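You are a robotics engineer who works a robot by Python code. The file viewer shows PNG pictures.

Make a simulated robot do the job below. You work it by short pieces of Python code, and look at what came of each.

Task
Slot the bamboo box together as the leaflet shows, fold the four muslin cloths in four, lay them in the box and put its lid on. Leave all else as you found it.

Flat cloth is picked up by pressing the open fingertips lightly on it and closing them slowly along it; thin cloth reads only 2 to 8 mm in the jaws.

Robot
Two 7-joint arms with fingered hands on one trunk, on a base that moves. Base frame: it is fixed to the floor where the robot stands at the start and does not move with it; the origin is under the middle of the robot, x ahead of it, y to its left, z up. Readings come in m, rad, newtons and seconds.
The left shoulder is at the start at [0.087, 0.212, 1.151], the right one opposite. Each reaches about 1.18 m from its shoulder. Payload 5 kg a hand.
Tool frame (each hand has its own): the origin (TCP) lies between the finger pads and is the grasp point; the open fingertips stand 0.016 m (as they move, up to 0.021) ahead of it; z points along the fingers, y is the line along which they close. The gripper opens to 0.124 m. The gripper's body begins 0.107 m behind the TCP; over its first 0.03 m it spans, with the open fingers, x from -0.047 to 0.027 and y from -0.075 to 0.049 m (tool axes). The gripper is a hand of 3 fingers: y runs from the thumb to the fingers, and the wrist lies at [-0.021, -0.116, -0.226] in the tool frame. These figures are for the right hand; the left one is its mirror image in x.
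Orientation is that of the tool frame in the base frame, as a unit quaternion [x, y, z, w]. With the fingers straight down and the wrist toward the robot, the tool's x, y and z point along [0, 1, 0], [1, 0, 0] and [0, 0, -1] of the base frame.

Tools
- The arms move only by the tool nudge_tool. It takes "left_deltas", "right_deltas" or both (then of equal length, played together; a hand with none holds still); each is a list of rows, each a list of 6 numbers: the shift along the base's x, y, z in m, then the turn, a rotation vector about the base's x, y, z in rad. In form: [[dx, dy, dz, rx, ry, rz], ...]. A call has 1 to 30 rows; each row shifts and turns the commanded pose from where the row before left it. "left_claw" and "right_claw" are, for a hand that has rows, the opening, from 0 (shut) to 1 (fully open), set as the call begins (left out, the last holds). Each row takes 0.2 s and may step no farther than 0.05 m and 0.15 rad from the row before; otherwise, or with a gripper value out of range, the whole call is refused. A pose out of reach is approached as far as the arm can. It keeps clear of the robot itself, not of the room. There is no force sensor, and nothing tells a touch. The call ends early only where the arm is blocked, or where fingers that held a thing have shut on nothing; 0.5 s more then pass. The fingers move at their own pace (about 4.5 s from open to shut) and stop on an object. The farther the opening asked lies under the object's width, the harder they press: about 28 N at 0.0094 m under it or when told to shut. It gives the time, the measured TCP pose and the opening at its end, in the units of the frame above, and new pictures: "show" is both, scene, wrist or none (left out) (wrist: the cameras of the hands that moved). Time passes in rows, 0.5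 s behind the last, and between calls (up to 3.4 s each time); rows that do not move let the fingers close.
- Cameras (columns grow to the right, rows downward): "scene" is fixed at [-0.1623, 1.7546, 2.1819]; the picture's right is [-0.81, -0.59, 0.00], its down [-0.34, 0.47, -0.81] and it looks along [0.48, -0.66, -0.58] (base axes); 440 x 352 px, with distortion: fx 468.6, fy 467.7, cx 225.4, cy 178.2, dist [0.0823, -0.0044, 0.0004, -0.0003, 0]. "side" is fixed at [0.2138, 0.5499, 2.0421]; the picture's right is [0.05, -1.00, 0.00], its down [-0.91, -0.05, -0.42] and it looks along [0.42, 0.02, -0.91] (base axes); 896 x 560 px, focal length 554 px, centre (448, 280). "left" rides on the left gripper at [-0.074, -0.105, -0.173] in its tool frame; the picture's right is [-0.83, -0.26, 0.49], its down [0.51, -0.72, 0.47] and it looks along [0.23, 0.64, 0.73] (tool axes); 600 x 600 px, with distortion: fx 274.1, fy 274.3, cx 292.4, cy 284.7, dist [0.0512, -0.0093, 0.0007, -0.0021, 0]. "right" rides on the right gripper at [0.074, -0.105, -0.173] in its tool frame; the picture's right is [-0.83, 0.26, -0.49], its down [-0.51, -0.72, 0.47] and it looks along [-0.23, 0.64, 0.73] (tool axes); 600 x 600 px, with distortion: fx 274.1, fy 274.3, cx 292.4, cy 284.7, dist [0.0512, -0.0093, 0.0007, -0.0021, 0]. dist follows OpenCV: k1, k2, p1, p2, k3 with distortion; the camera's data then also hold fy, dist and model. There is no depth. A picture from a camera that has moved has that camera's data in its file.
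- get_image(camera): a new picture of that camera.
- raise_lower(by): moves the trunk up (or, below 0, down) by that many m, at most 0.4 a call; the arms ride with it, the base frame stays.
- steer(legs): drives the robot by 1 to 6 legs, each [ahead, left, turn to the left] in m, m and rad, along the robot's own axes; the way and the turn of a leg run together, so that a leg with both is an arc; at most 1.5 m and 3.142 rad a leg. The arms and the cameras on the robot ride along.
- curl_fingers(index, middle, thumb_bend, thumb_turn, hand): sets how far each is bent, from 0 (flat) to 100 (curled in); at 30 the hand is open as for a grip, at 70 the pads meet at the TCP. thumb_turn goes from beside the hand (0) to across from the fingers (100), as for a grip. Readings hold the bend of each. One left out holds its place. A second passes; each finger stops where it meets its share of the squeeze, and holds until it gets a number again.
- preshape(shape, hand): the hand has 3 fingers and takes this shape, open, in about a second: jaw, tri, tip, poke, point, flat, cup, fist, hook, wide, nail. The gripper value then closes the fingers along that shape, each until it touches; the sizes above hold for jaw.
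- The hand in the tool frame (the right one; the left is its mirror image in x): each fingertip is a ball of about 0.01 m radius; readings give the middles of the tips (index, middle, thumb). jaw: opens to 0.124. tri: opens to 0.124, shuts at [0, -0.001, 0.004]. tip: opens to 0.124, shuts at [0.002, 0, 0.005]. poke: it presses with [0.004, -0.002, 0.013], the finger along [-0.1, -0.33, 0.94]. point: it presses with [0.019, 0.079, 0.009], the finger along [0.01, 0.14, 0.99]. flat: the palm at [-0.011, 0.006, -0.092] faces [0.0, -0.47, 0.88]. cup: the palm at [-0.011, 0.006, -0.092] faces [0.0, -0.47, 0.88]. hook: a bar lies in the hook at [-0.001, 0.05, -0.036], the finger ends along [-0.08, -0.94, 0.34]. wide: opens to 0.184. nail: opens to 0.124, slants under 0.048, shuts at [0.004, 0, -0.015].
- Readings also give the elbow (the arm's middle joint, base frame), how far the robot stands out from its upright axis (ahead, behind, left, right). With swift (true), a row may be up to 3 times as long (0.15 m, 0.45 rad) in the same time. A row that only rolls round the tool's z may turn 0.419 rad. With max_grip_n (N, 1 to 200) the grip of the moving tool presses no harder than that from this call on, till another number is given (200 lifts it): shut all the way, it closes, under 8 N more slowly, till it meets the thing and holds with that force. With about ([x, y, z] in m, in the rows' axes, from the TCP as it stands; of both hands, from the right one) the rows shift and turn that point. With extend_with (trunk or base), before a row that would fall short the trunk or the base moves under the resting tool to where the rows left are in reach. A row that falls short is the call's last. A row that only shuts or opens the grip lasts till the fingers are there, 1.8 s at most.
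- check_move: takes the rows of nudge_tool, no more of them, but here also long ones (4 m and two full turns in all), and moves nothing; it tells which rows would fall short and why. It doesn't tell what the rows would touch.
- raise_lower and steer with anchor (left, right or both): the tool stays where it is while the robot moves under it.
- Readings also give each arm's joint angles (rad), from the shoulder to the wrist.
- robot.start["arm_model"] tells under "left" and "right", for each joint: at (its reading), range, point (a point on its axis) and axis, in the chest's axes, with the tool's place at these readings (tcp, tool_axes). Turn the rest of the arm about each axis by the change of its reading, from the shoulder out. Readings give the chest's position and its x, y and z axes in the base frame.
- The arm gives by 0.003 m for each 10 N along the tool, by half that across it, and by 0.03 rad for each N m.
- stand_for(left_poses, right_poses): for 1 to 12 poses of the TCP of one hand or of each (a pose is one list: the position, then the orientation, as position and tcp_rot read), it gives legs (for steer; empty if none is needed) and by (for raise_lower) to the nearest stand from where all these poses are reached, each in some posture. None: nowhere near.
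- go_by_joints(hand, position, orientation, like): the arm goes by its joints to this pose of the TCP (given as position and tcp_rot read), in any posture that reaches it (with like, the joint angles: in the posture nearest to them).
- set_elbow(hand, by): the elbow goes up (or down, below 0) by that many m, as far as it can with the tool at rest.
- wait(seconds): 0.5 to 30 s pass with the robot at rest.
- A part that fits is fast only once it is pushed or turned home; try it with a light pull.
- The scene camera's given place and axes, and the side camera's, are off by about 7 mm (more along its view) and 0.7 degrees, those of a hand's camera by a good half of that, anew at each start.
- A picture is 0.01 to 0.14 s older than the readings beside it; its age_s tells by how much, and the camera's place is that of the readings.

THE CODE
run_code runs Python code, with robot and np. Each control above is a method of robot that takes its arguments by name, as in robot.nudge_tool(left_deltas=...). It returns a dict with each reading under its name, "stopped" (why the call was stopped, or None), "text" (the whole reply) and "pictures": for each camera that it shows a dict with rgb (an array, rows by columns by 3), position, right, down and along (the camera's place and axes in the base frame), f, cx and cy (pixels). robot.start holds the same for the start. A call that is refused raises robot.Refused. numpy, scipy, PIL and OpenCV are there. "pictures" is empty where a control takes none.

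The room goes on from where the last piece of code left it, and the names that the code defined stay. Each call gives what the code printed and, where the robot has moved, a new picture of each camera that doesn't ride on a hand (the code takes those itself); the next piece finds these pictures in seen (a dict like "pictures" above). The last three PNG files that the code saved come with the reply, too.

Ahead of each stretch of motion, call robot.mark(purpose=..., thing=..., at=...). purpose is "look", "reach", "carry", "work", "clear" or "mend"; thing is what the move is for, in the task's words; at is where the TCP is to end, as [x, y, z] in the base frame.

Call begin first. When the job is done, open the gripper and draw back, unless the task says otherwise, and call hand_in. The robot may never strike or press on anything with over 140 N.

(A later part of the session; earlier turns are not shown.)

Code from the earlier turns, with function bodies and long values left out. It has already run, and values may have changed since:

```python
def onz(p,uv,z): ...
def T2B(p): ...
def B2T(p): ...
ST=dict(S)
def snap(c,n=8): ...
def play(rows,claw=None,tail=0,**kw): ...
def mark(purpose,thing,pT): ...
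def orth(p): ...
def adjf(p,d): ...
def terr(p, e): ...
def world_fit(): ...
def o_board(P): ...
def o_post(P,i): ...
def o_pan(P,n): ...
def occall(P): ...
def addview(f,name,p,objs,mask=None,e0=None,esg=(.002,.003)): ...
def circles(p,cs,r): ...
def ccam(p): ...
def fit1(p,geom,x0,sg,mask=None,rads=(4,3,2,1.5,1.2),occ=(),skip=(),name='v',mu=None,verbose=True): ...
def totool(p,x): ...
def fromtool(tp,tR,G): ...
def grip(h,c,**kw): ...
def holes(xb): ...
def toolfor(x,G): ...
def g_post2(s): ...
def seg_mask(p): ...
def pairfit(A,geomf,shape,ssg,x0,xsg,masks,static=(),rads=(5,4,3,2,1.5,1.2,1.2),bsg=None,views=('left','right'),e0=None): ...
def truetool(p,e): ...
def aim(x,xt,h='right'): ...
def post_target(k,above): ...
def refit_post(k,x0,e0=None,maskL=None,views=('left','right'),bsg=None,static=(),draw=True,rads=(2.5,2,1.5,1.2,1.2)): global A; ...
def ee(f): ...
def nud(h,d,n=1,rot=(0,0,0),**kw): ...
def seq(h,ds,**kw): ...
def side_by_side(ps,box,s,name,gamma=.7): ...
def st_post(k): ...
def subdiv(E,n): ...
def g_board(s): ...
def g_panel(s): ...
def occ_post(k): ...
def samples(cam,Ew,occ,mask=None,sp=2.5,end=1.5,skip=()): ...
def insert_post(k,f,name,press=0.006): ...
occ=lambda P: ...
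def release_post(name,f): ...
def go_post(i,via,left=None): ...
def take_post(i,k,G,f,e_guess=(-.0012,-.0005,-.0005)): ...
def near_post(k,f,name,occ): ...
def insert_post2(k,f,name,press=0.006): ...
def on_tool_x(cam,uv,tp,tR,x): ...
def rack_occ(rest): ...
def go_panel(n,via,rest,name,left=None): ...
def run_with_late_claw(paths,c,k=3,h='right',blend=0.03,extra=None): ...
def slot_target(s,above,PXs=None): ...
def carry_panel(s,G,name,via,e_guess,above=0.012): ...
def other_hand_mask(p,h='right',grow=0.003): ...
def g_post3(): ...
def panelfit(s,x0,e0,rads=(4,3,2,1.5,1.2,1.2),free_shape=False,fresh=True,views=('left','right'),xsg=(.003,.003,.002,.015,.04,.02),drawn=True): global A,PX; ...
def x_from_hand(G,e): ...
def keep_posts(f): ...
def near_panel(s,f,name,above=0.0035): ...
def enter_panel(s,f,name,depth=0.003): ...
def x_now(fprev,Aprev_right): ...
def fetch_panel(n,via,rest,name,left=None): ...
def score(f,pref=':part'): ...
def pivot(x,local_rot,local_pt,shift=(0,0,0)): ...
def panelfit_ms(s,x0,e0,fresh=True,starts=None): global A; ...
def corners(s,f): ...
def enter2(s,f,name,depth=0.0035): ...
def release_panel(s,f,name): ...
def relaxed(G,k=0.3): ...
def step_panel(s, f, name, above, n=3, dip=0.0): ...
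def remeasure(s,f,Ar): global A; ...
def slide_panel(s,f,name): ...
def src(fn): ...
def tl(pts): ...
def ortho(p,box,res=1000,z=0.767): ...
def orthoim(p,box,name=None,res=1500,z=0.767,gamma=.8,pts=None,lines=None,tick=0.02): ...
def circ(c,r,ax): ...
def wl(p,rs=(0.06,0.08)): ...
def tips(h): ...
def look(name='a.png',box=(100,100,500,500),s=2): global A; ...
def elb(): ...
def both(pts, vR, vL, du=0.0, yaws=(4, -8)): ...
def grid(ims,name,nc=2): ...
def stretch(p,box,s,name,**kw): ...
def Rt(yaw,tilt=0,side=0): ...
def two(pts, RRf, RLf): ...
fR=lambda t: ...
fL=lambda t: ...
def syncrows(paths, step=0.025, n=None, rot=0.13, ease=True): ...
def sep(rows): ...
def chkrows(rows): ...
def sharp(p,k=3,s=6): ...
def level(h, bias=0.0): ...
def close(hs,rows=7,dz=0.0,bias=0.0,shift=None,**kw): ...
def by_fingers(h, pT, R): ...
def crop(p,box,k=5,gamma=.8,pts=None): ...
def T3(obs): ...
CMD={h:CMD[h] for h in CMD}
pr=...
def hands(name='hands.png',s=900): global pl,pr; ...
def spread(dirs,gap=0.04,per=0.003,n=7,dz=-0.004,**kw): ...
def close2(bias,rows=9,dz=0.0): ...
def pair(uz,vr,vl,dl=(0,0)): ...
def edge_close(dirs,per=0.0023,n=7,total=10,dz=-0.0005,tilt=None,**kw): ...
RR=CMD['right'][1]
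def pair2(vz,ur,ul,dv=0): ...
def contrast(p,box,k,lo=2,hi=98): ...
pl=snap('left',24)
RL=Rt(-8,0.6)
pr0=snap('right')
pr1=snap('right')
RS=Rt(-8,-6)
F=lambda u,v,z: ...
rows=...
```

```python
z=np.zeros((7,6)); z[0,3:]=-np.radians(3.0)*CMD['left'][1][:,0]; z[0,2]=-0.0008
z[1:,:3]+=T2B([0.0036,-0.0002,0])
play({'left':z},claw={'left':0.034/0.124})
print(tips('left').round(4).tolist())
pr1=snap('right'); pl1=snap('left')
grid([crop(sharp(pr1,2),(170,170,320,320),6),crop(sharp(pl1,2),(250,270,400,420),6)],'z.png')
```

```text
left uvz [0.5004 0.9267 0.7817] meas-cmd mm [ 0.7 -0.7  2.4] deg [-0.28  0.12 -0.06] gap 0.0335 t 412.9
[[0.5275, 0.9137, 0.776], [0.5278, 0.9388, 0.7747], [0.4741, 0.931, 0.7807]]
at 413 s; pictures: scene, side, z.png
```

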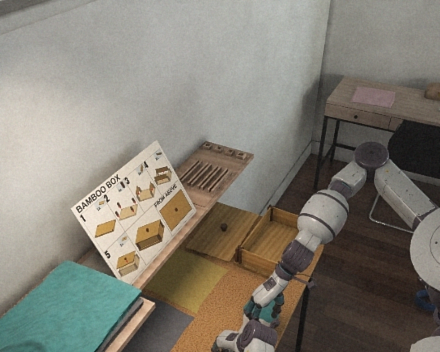

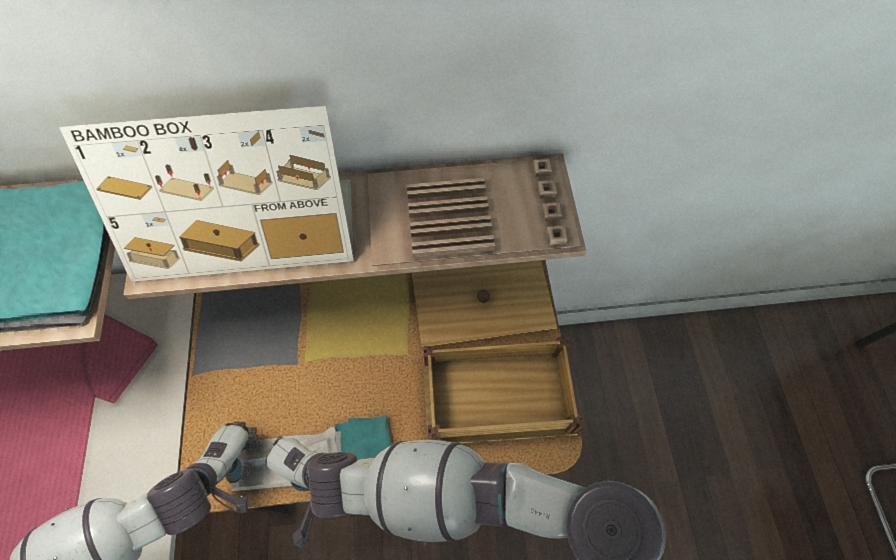

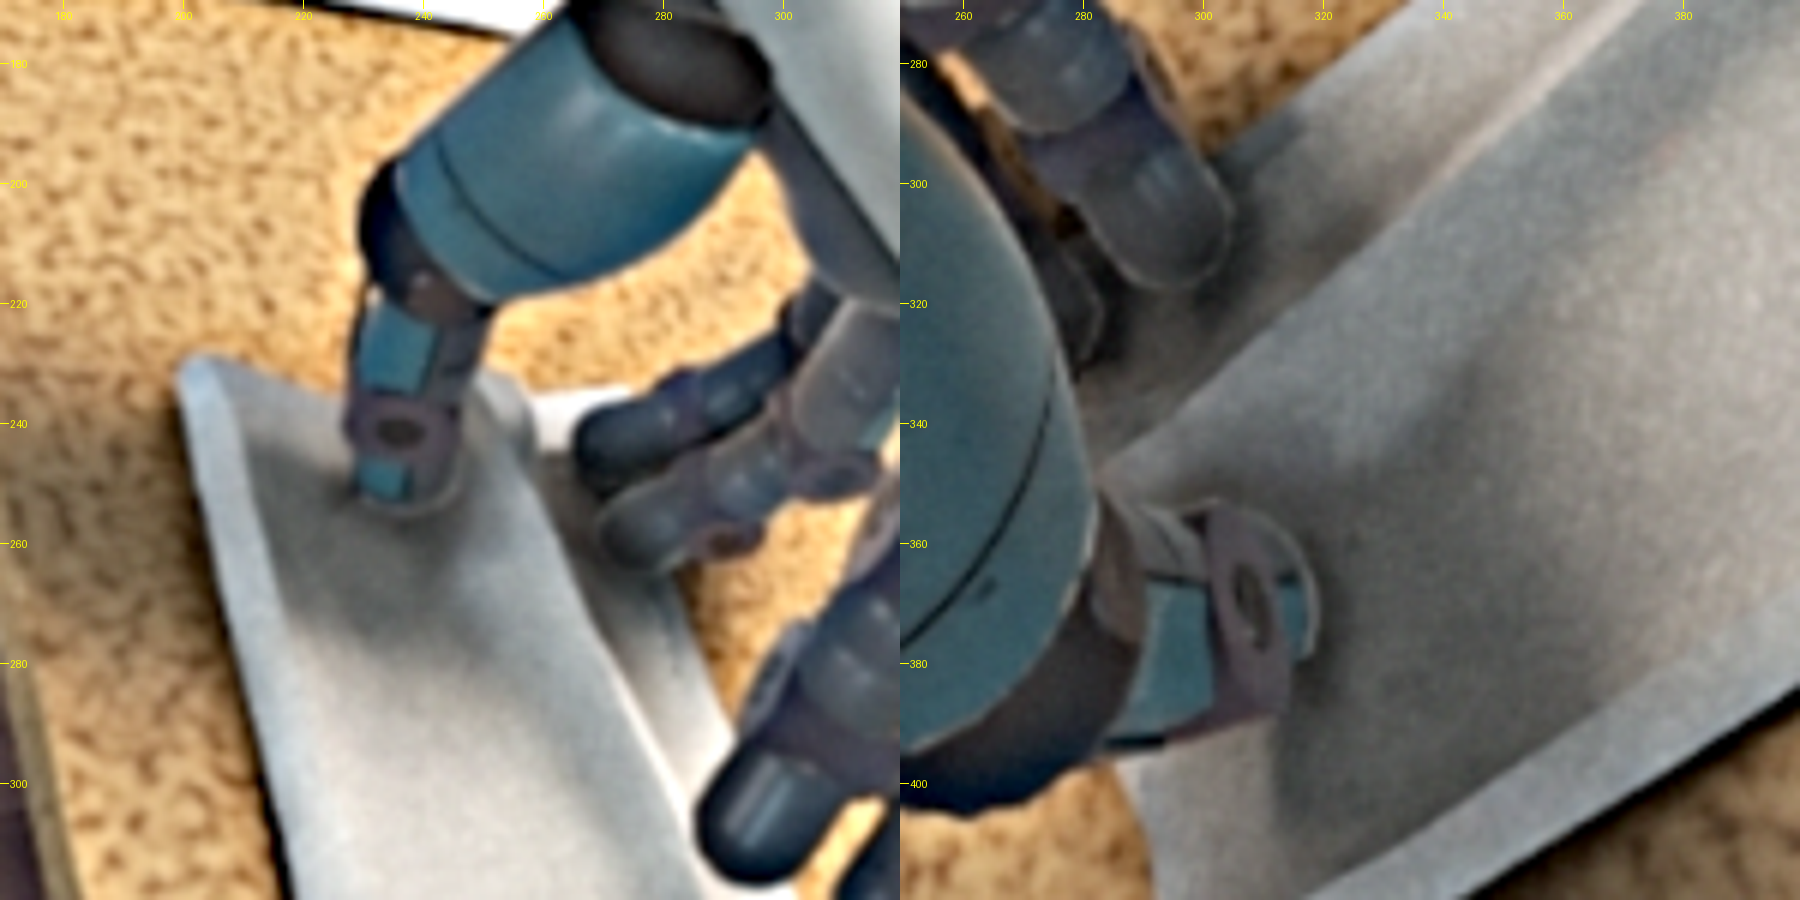

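```python
for z in (0.768,0.78,0.79):
    print(z,[B2T(onz(ccam(pr1),np.array([uv],float),z)[0]).round(3).tolist() for uv in [(255,234),(258,241),(258,250),(268,272),(199,232),(275,235)]])
    print(z,[B2T(onz(ccam(pl1),np.array([uv],float),z)[0]).round(3).tolist() for uv in [(285,345),(305,330),(335,305)]])
R0=Rt(-8,0.6); R1=Rt(-8,40)
rows=syncrows({'left':[((0.499,0.928,0.787),R0),((0.50,0.928,0.803),Rt(-8,18)),((0.508,0.928,0.797),R1)]},step=0.02)
chkrows(rows)
```

```text
0.768 [[0.514, 0.959, 0.768], [0.515, 0.947, 0.768], [0.51, 0.932, 0.768], [0.514, 0.898, 0.768], [0.438, 0.958, 0.768], [0.547, 0.958, 0.768]]
0.768 [[0.506, 0.935, 0.768], [0.506, 0.914, 0.768], [0.508, 0.882, 0.768]]
0.78 [[0.506, 0.949, 0.78], [0.507, 0.938, 0.78], [0.502, 0.924, 0.78], [0.506, 0.891, 0.78], [0.433, 0.949, 0.78], [0.537, 0.949, 0.78]]
0.78 [[0.499, 0.931, 0.78], [0.499, 0.911, 0.78], [0.501, 0.881, 0.78]]
0.79 [[0.499, 0.942, 0.79], [0.5, 0.931, 0.79], [0.496, 0.917, 0.79], [0.499, 0.886, 0.79], [0.429, 0.941, 0.79], [0.529, 0.941, 0.79]]
0.79 [[0.493, 0.927, 0.79], [0.494, 0.909, 0.79], [0.496, 0.88, 0.79]]
7 rows ok
at 413 s; pictures: scene, side
```

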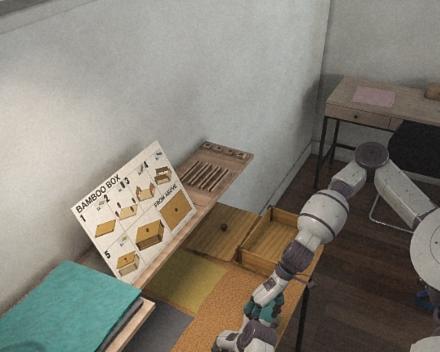

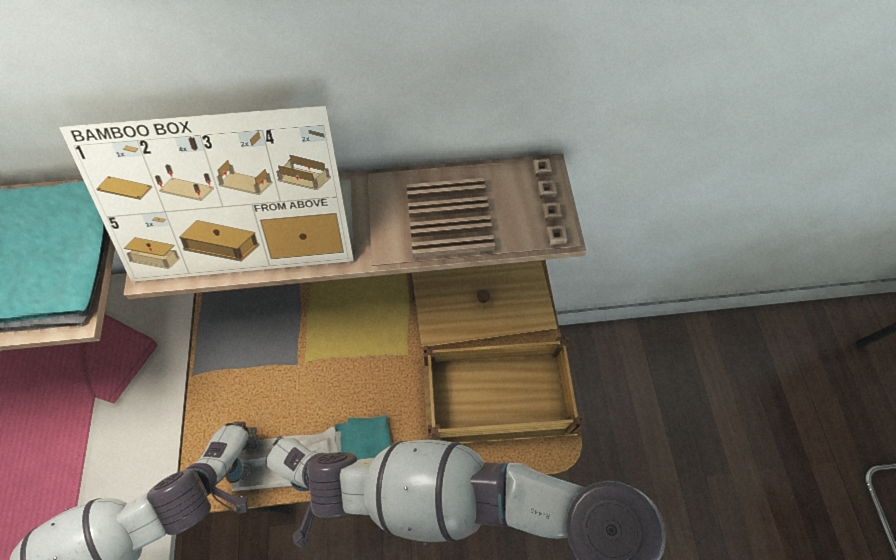

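```python
z=np.zeros((7,6)); r0=syncrows({'left':[((0.497,0.926,0.7855),R0)]},n=1)['left']; z[0]=r0[0]
play({'left':z},claw={'left':0})
print(tips('left').round(4).tolist(),ST['left_bend'])
rows=syncrows({'left':[((0.498,0.927,0.800),Rt(-8,16)),((0.507,0.929,0.801),Rt(-8,32)),((0.514,0.930,0.797),R1)]},step=0.02)
play(rows); elb()
print(tips('left').round(4).tolist(),ST['left_bend'])
hands()
grid([crop(sharp(pr,2),(170,170,320,320),6),crop(sharp(pl,2),(250,270,400,420),6)],'z.png')
```

```text
left uvz [0.4979 0.926  0.7869] meas-cmd mm [0.9 0.  1.4] deg [-0.2  -0.18 -0.07] gap 0.0 t 414.8
[[0.5037, 0.9159, 0.7821], [0.5046, 0.9411, 0.7804], [0.4865, 0.9278, 0.7814]] [69.0, 71.0, 70.0, 100.0]
left uvz [0.5149 0.93   0.7988] meas-cmd mm [0.9 0.  1.8] deg [-0.24 -0.01 -0.08] gap 0.0 t 416.8
elbows [0.1247 1.3871 0.987 ] [0.2796 0.2818 1.261 ]
[[0.5228, 0.9254, 0.7995], [0.5216, 0.9456, 0.7962], [0.51, 0.9327, 0.7881]] [70.0, 71.0, 70.0, 100.0]
at 417 s; pictures: scene, side, hands.png, z.png
```

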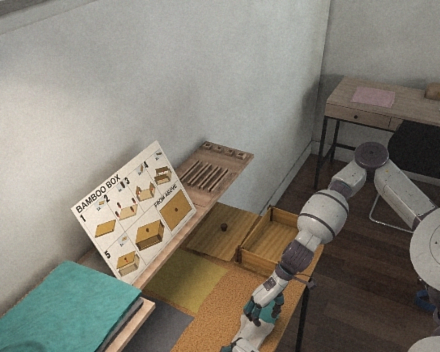

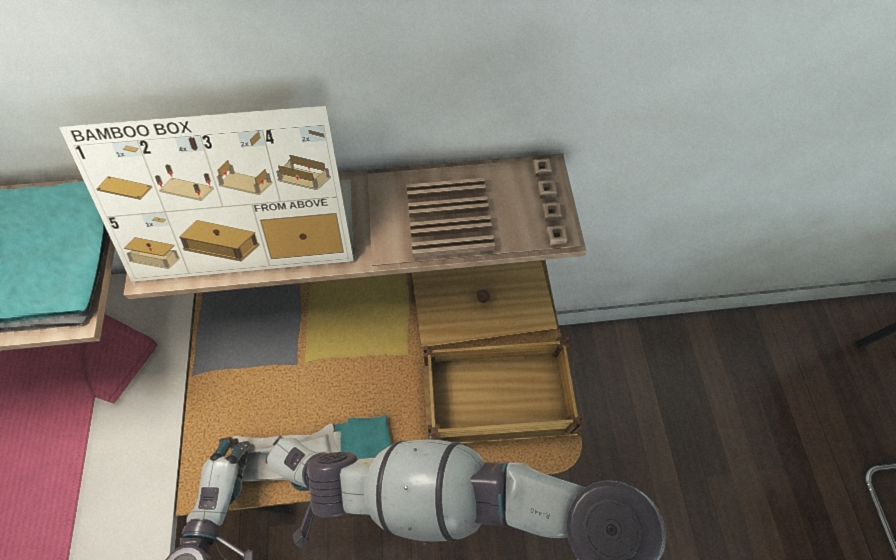

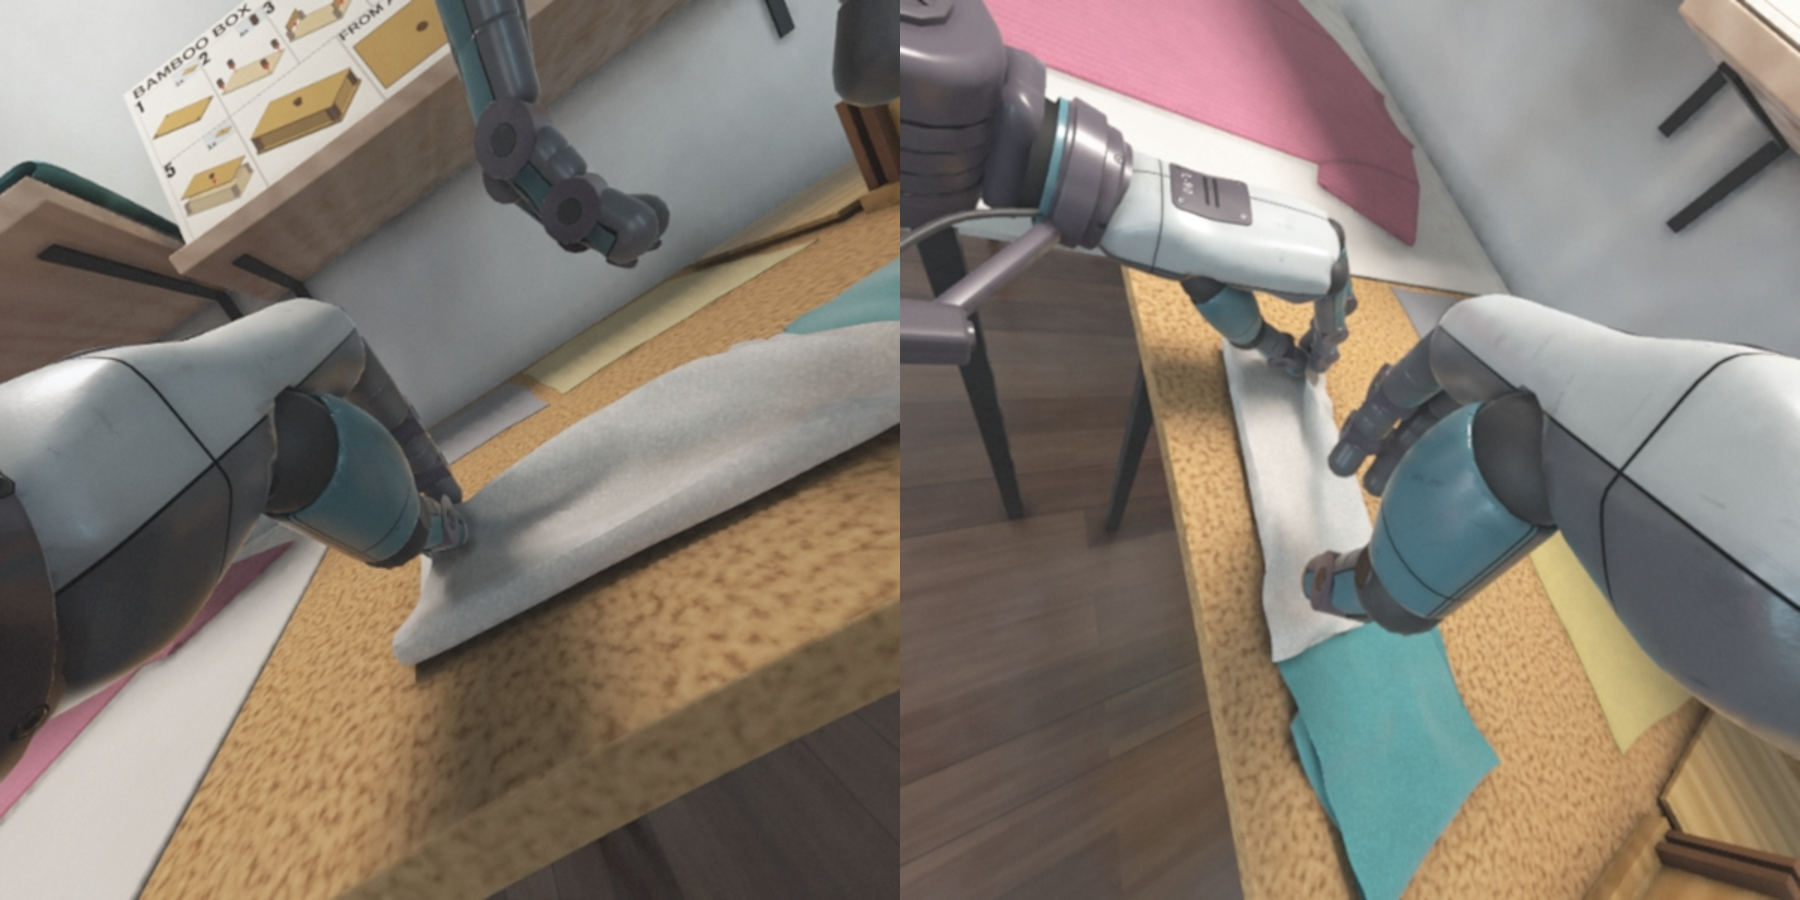

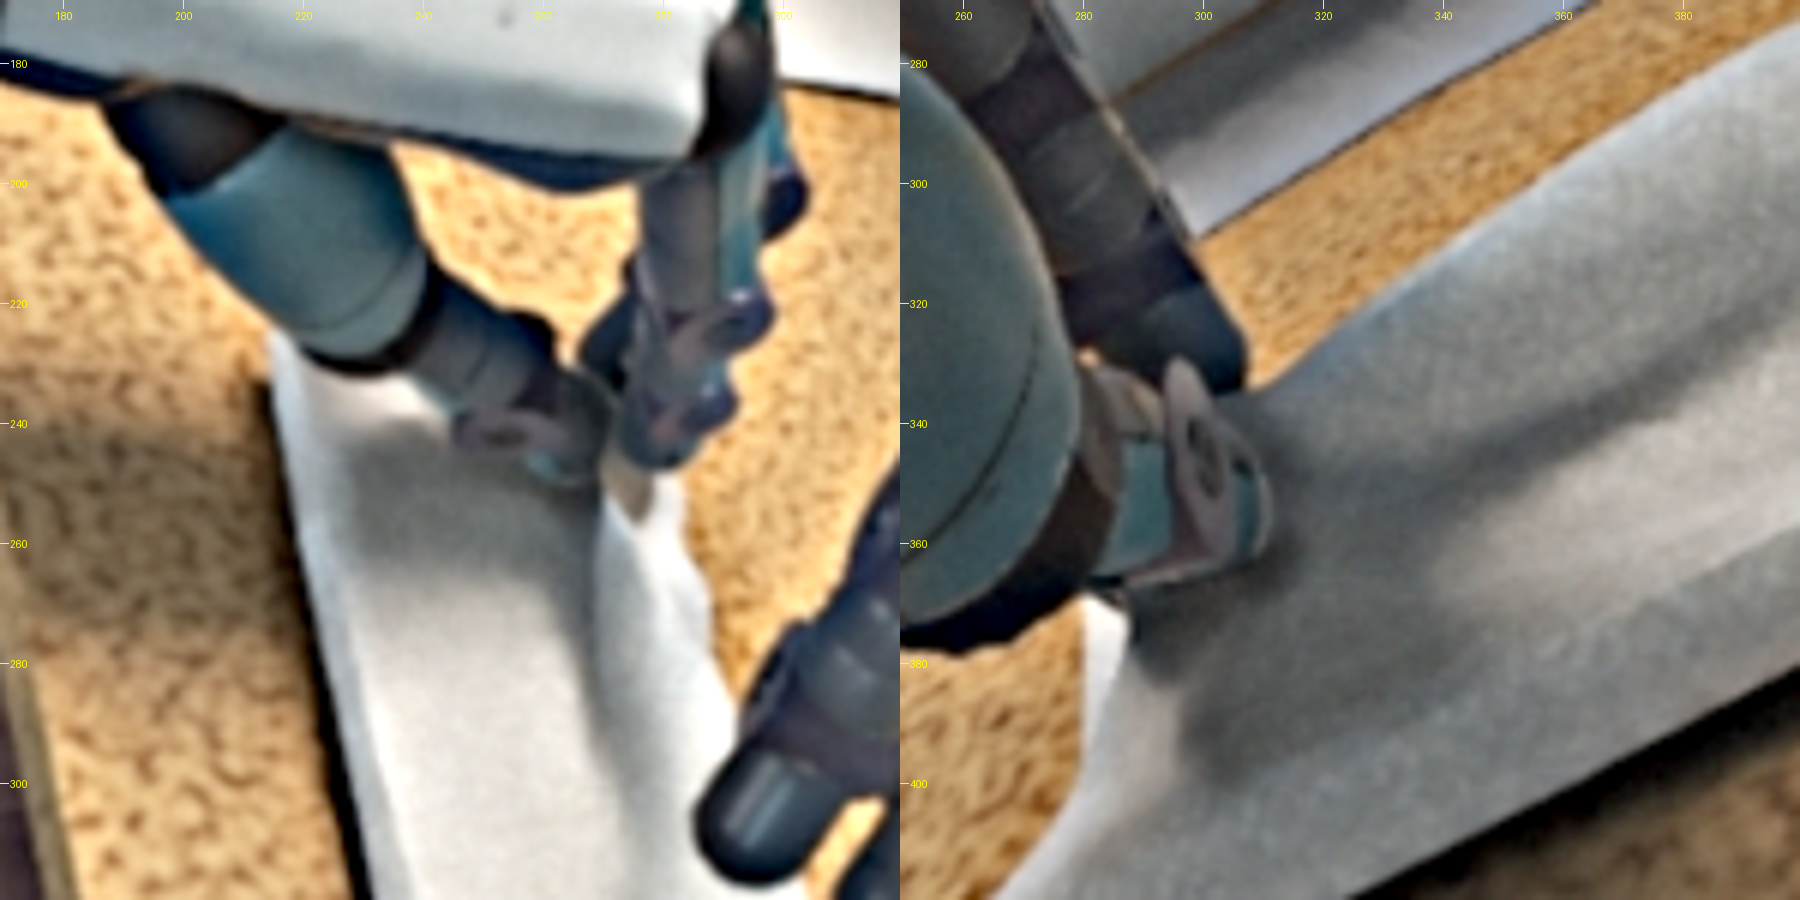

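```python
z=np.zeros((3,6)); z[1:,:3]=T2B([-0.001,0,0.002])
play({'left':z},claw={'left':0.018/0.124})
RR=Rt(90,-1.2,-2); RL=Rt(-90,2,-2)
paths={'left':[((0.508,0.935,0.832),Rt(-12,30)),((0.535,0.965,0.85),Rt(-50,10)),((0.542,0.955,0.83),RL)],
       'right':[((0.45,0.78,0.87),Rt(55)),((0.45,0.80,0.865),Rt(72)),((0.455,0.90,0.835),RR)]}
rows=syncrows(paths,step=0.035); print(sep(rows).round(3))
if chkrows(rows):
    mark('reach','white muslin cloth',(0.542,0.955,0.83))
    play(rows,claw={'left':0.044/0.124,'right':0.044/0.124})
    elb(); hands()
    crop(sharp(pl,2),(290,260,500,430),7).save('z.png')
    grid([orthoim(p,(0.38,0.62,0.68,1.02),res=2600) for p in (pl,pr)],'orth.png')
```

```text
left uvz [0.5127 0.9302 0.8023] meas-cmd mm [0.7 0.2 1.3] deg [-0.18 -0.1  -0.05] gap 0.0191 t 418.4
[0.173 0.17  0.172 0.177 0.183 0.187 0.188 0.185 0.176 0.162 0.145 0.125 0.11  0.103]
14 rows ok
left uvz [0.5431 0.9544 0.8312] meas-cmd mm [ 1.1 -0.6  1.2] deg [-0.13  0.12 -0.1 ] gap 0.0432 t 421.7
right uvz [0.4564 0.9004 0.8354] meas-cmd mm [1.4 0.4 0.4] deg [-0.22  0.16  0.3 ] gap 0.04 t 421.7
elbows [0.2295 1.3477 1.125 ] [0.3515 0.3938 1.223 ]
at 422 s; pictures: scene, side, hands.png, z.png, orth.png
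```

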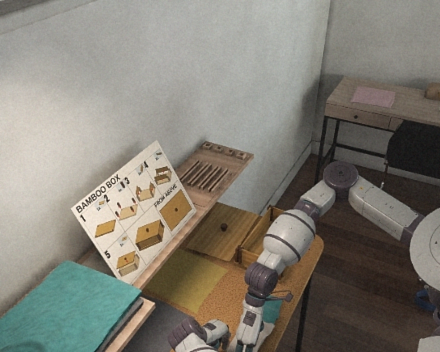

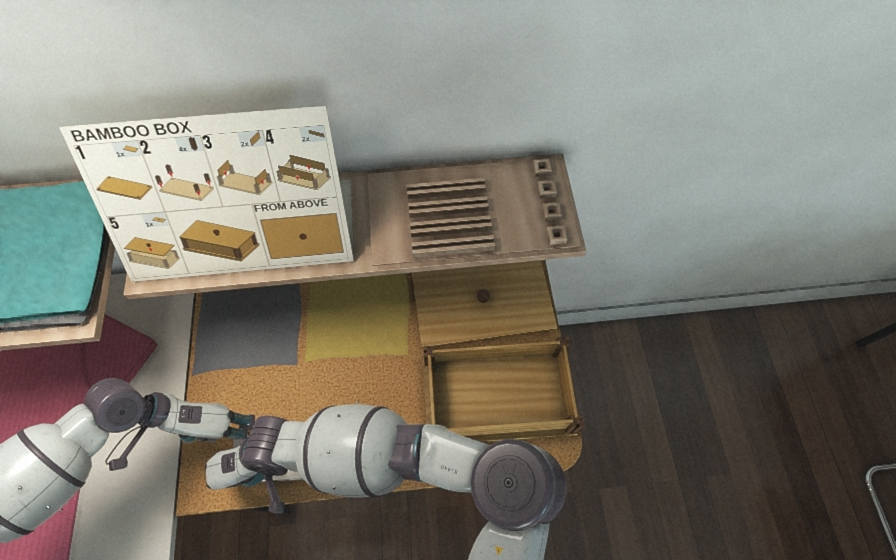

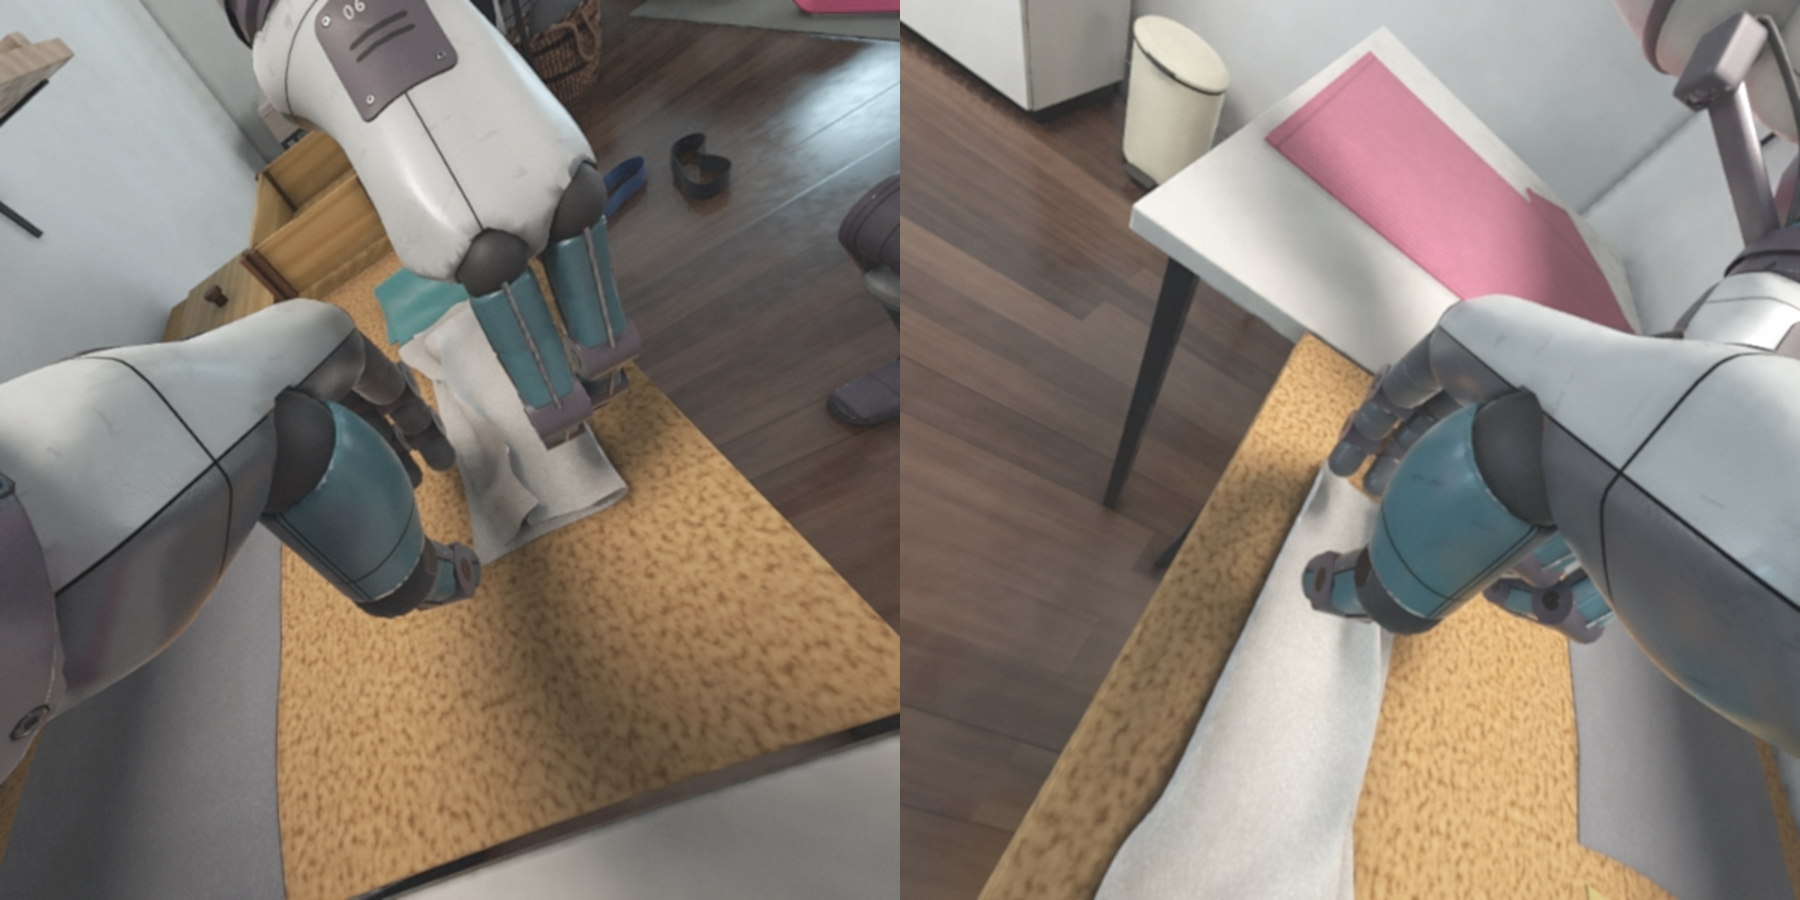

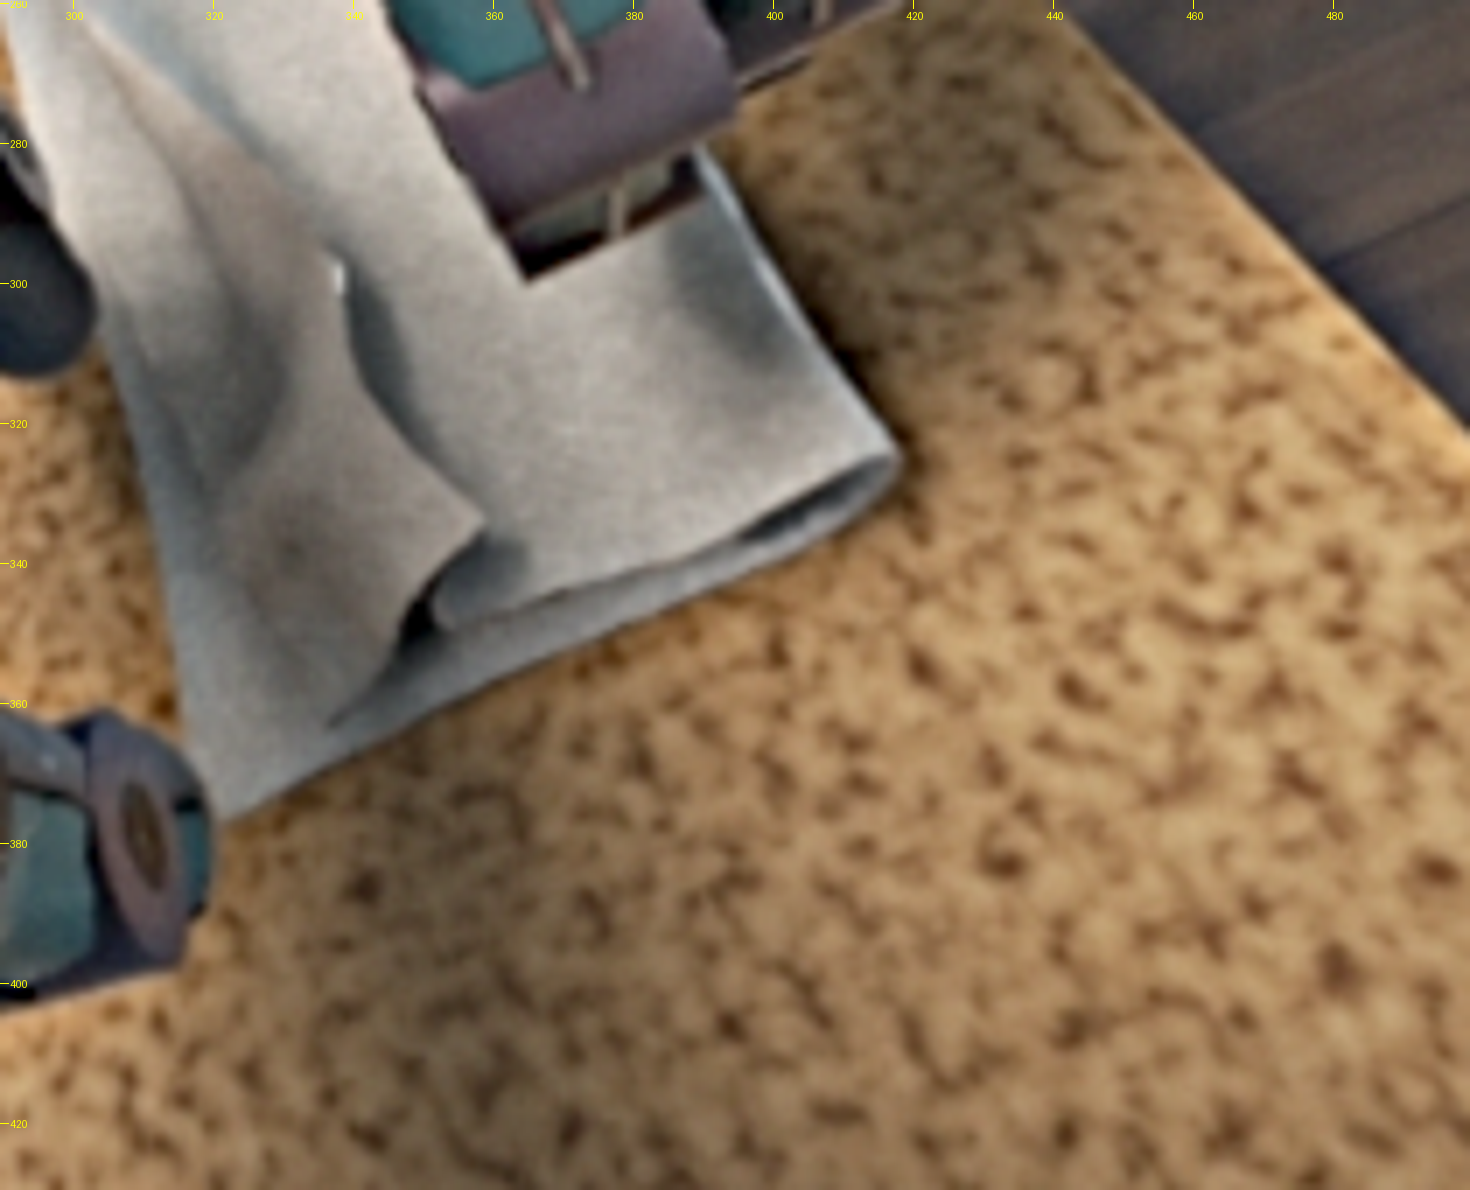

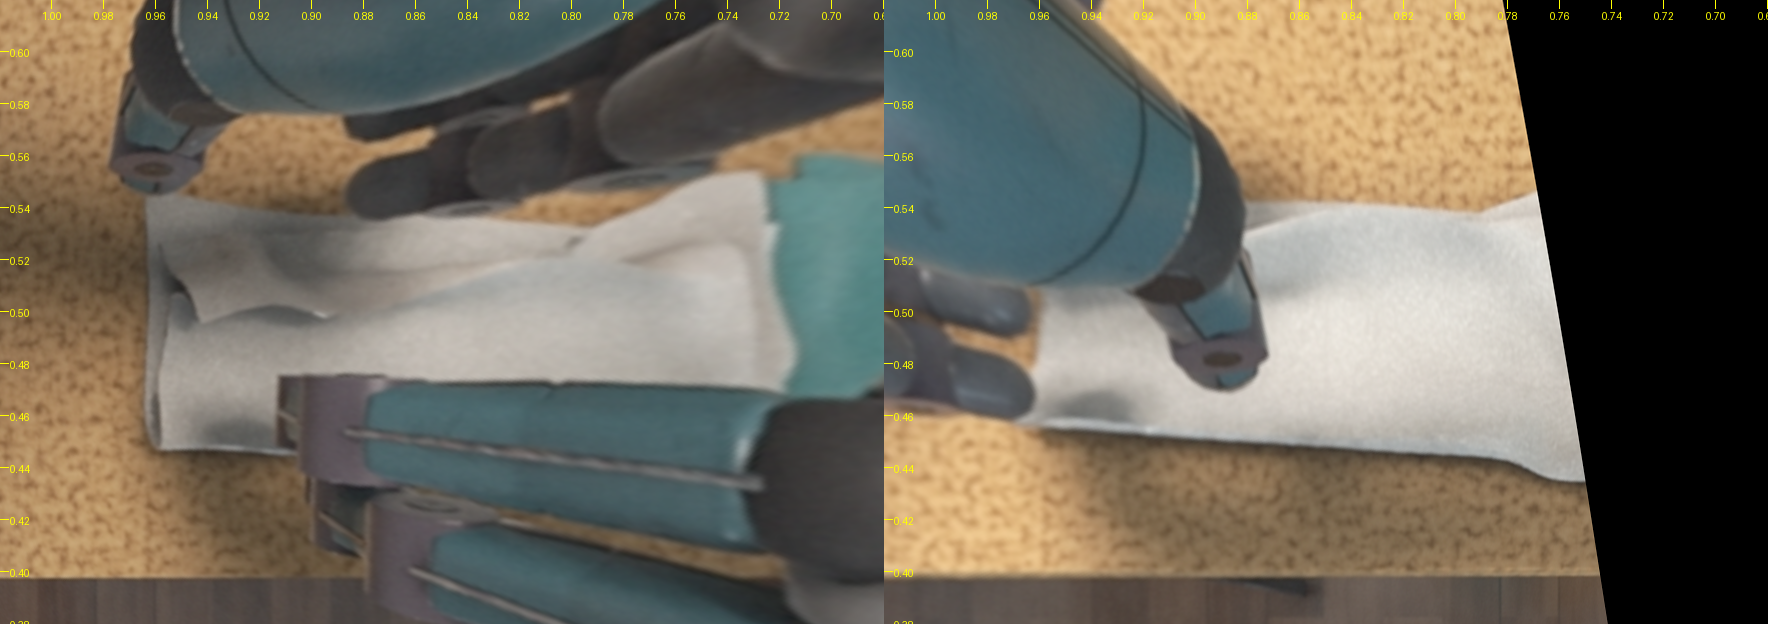

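```python
RD=Rt(97,1.0,4); RD2=Rt(101,1.0,4)
t=np.array(ST['right_fingertips']); print([ (B2T(RD@x)).round(4) for x in t])
mark('mend','white muslin cloth',(0.447,0.86,0.779))
paths={'right':[((0.474,0.868,0.805),RD),((0.481,0.860,0.7795),RD)],'left':[((0.562,0.985,0.83),RL),((0.565,0.988,0.83),RL)]}
rows=syncrows(paths,step=0.022); print(sep(rows).round(3))
if chkrows(rows): play(rows)
print(tips('right').round(4).tolist())
pl0=snap('left')
play(syncrows({'right':[((0.449,0.860,0.7795),RD2)]},n=6,ease=False))
print(tips('right').round(4).tolist())
hands()
grid([crop(sharp(p,2),(250,180,475,405),4) for p in (pl0,pl)],'z.png')
grid([orthoim(p,(0.38,0.62,0.68,1.02),res=2600) for p in (pl,pr)],'orth.png')
```

```text
[array([-0.0116,  0.0296, -0.0034]), array([ 0.0113,  0.0342, -0.006 ]), array([ 0.0042, -0.0328, -0.0039])]
[0.112 0.132 0.149 0.158 0.161]
5 rows ok
right uvz [0.482  0.8606 0.7808] meas-cmd mm [1.  0.6 1.3] deg [ 0.14  0.03 -0.13] gap 0.0403 t 423.1
left uvz [0.5654 0.9879 0.8314] meas-cmd mm [ 0.4 -0.1  1.4] deg [-0.02  0.12  0.02] gap 0.0432 t 423.1
[[0.4705, 0.8902, 0.7775], [0.493, 0.8927, 0.7754], [0.4861, 0.8278, 0.7768]]
right uvz [0.4505 0.8597 0.7806] meas-cmd mm [ 1.5 -0.3  1.1] deg [-0.16 -0.45 -0.06] gap 0.0439 t 424.7
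[[0.437, 0.8884, 0.777], [0.4594, 0.8945, 0.7748], [0.4562, 0.8264, 0.7771]]
at 425 s; pictures: scene, side, hands.png, z.png, orth.png
```

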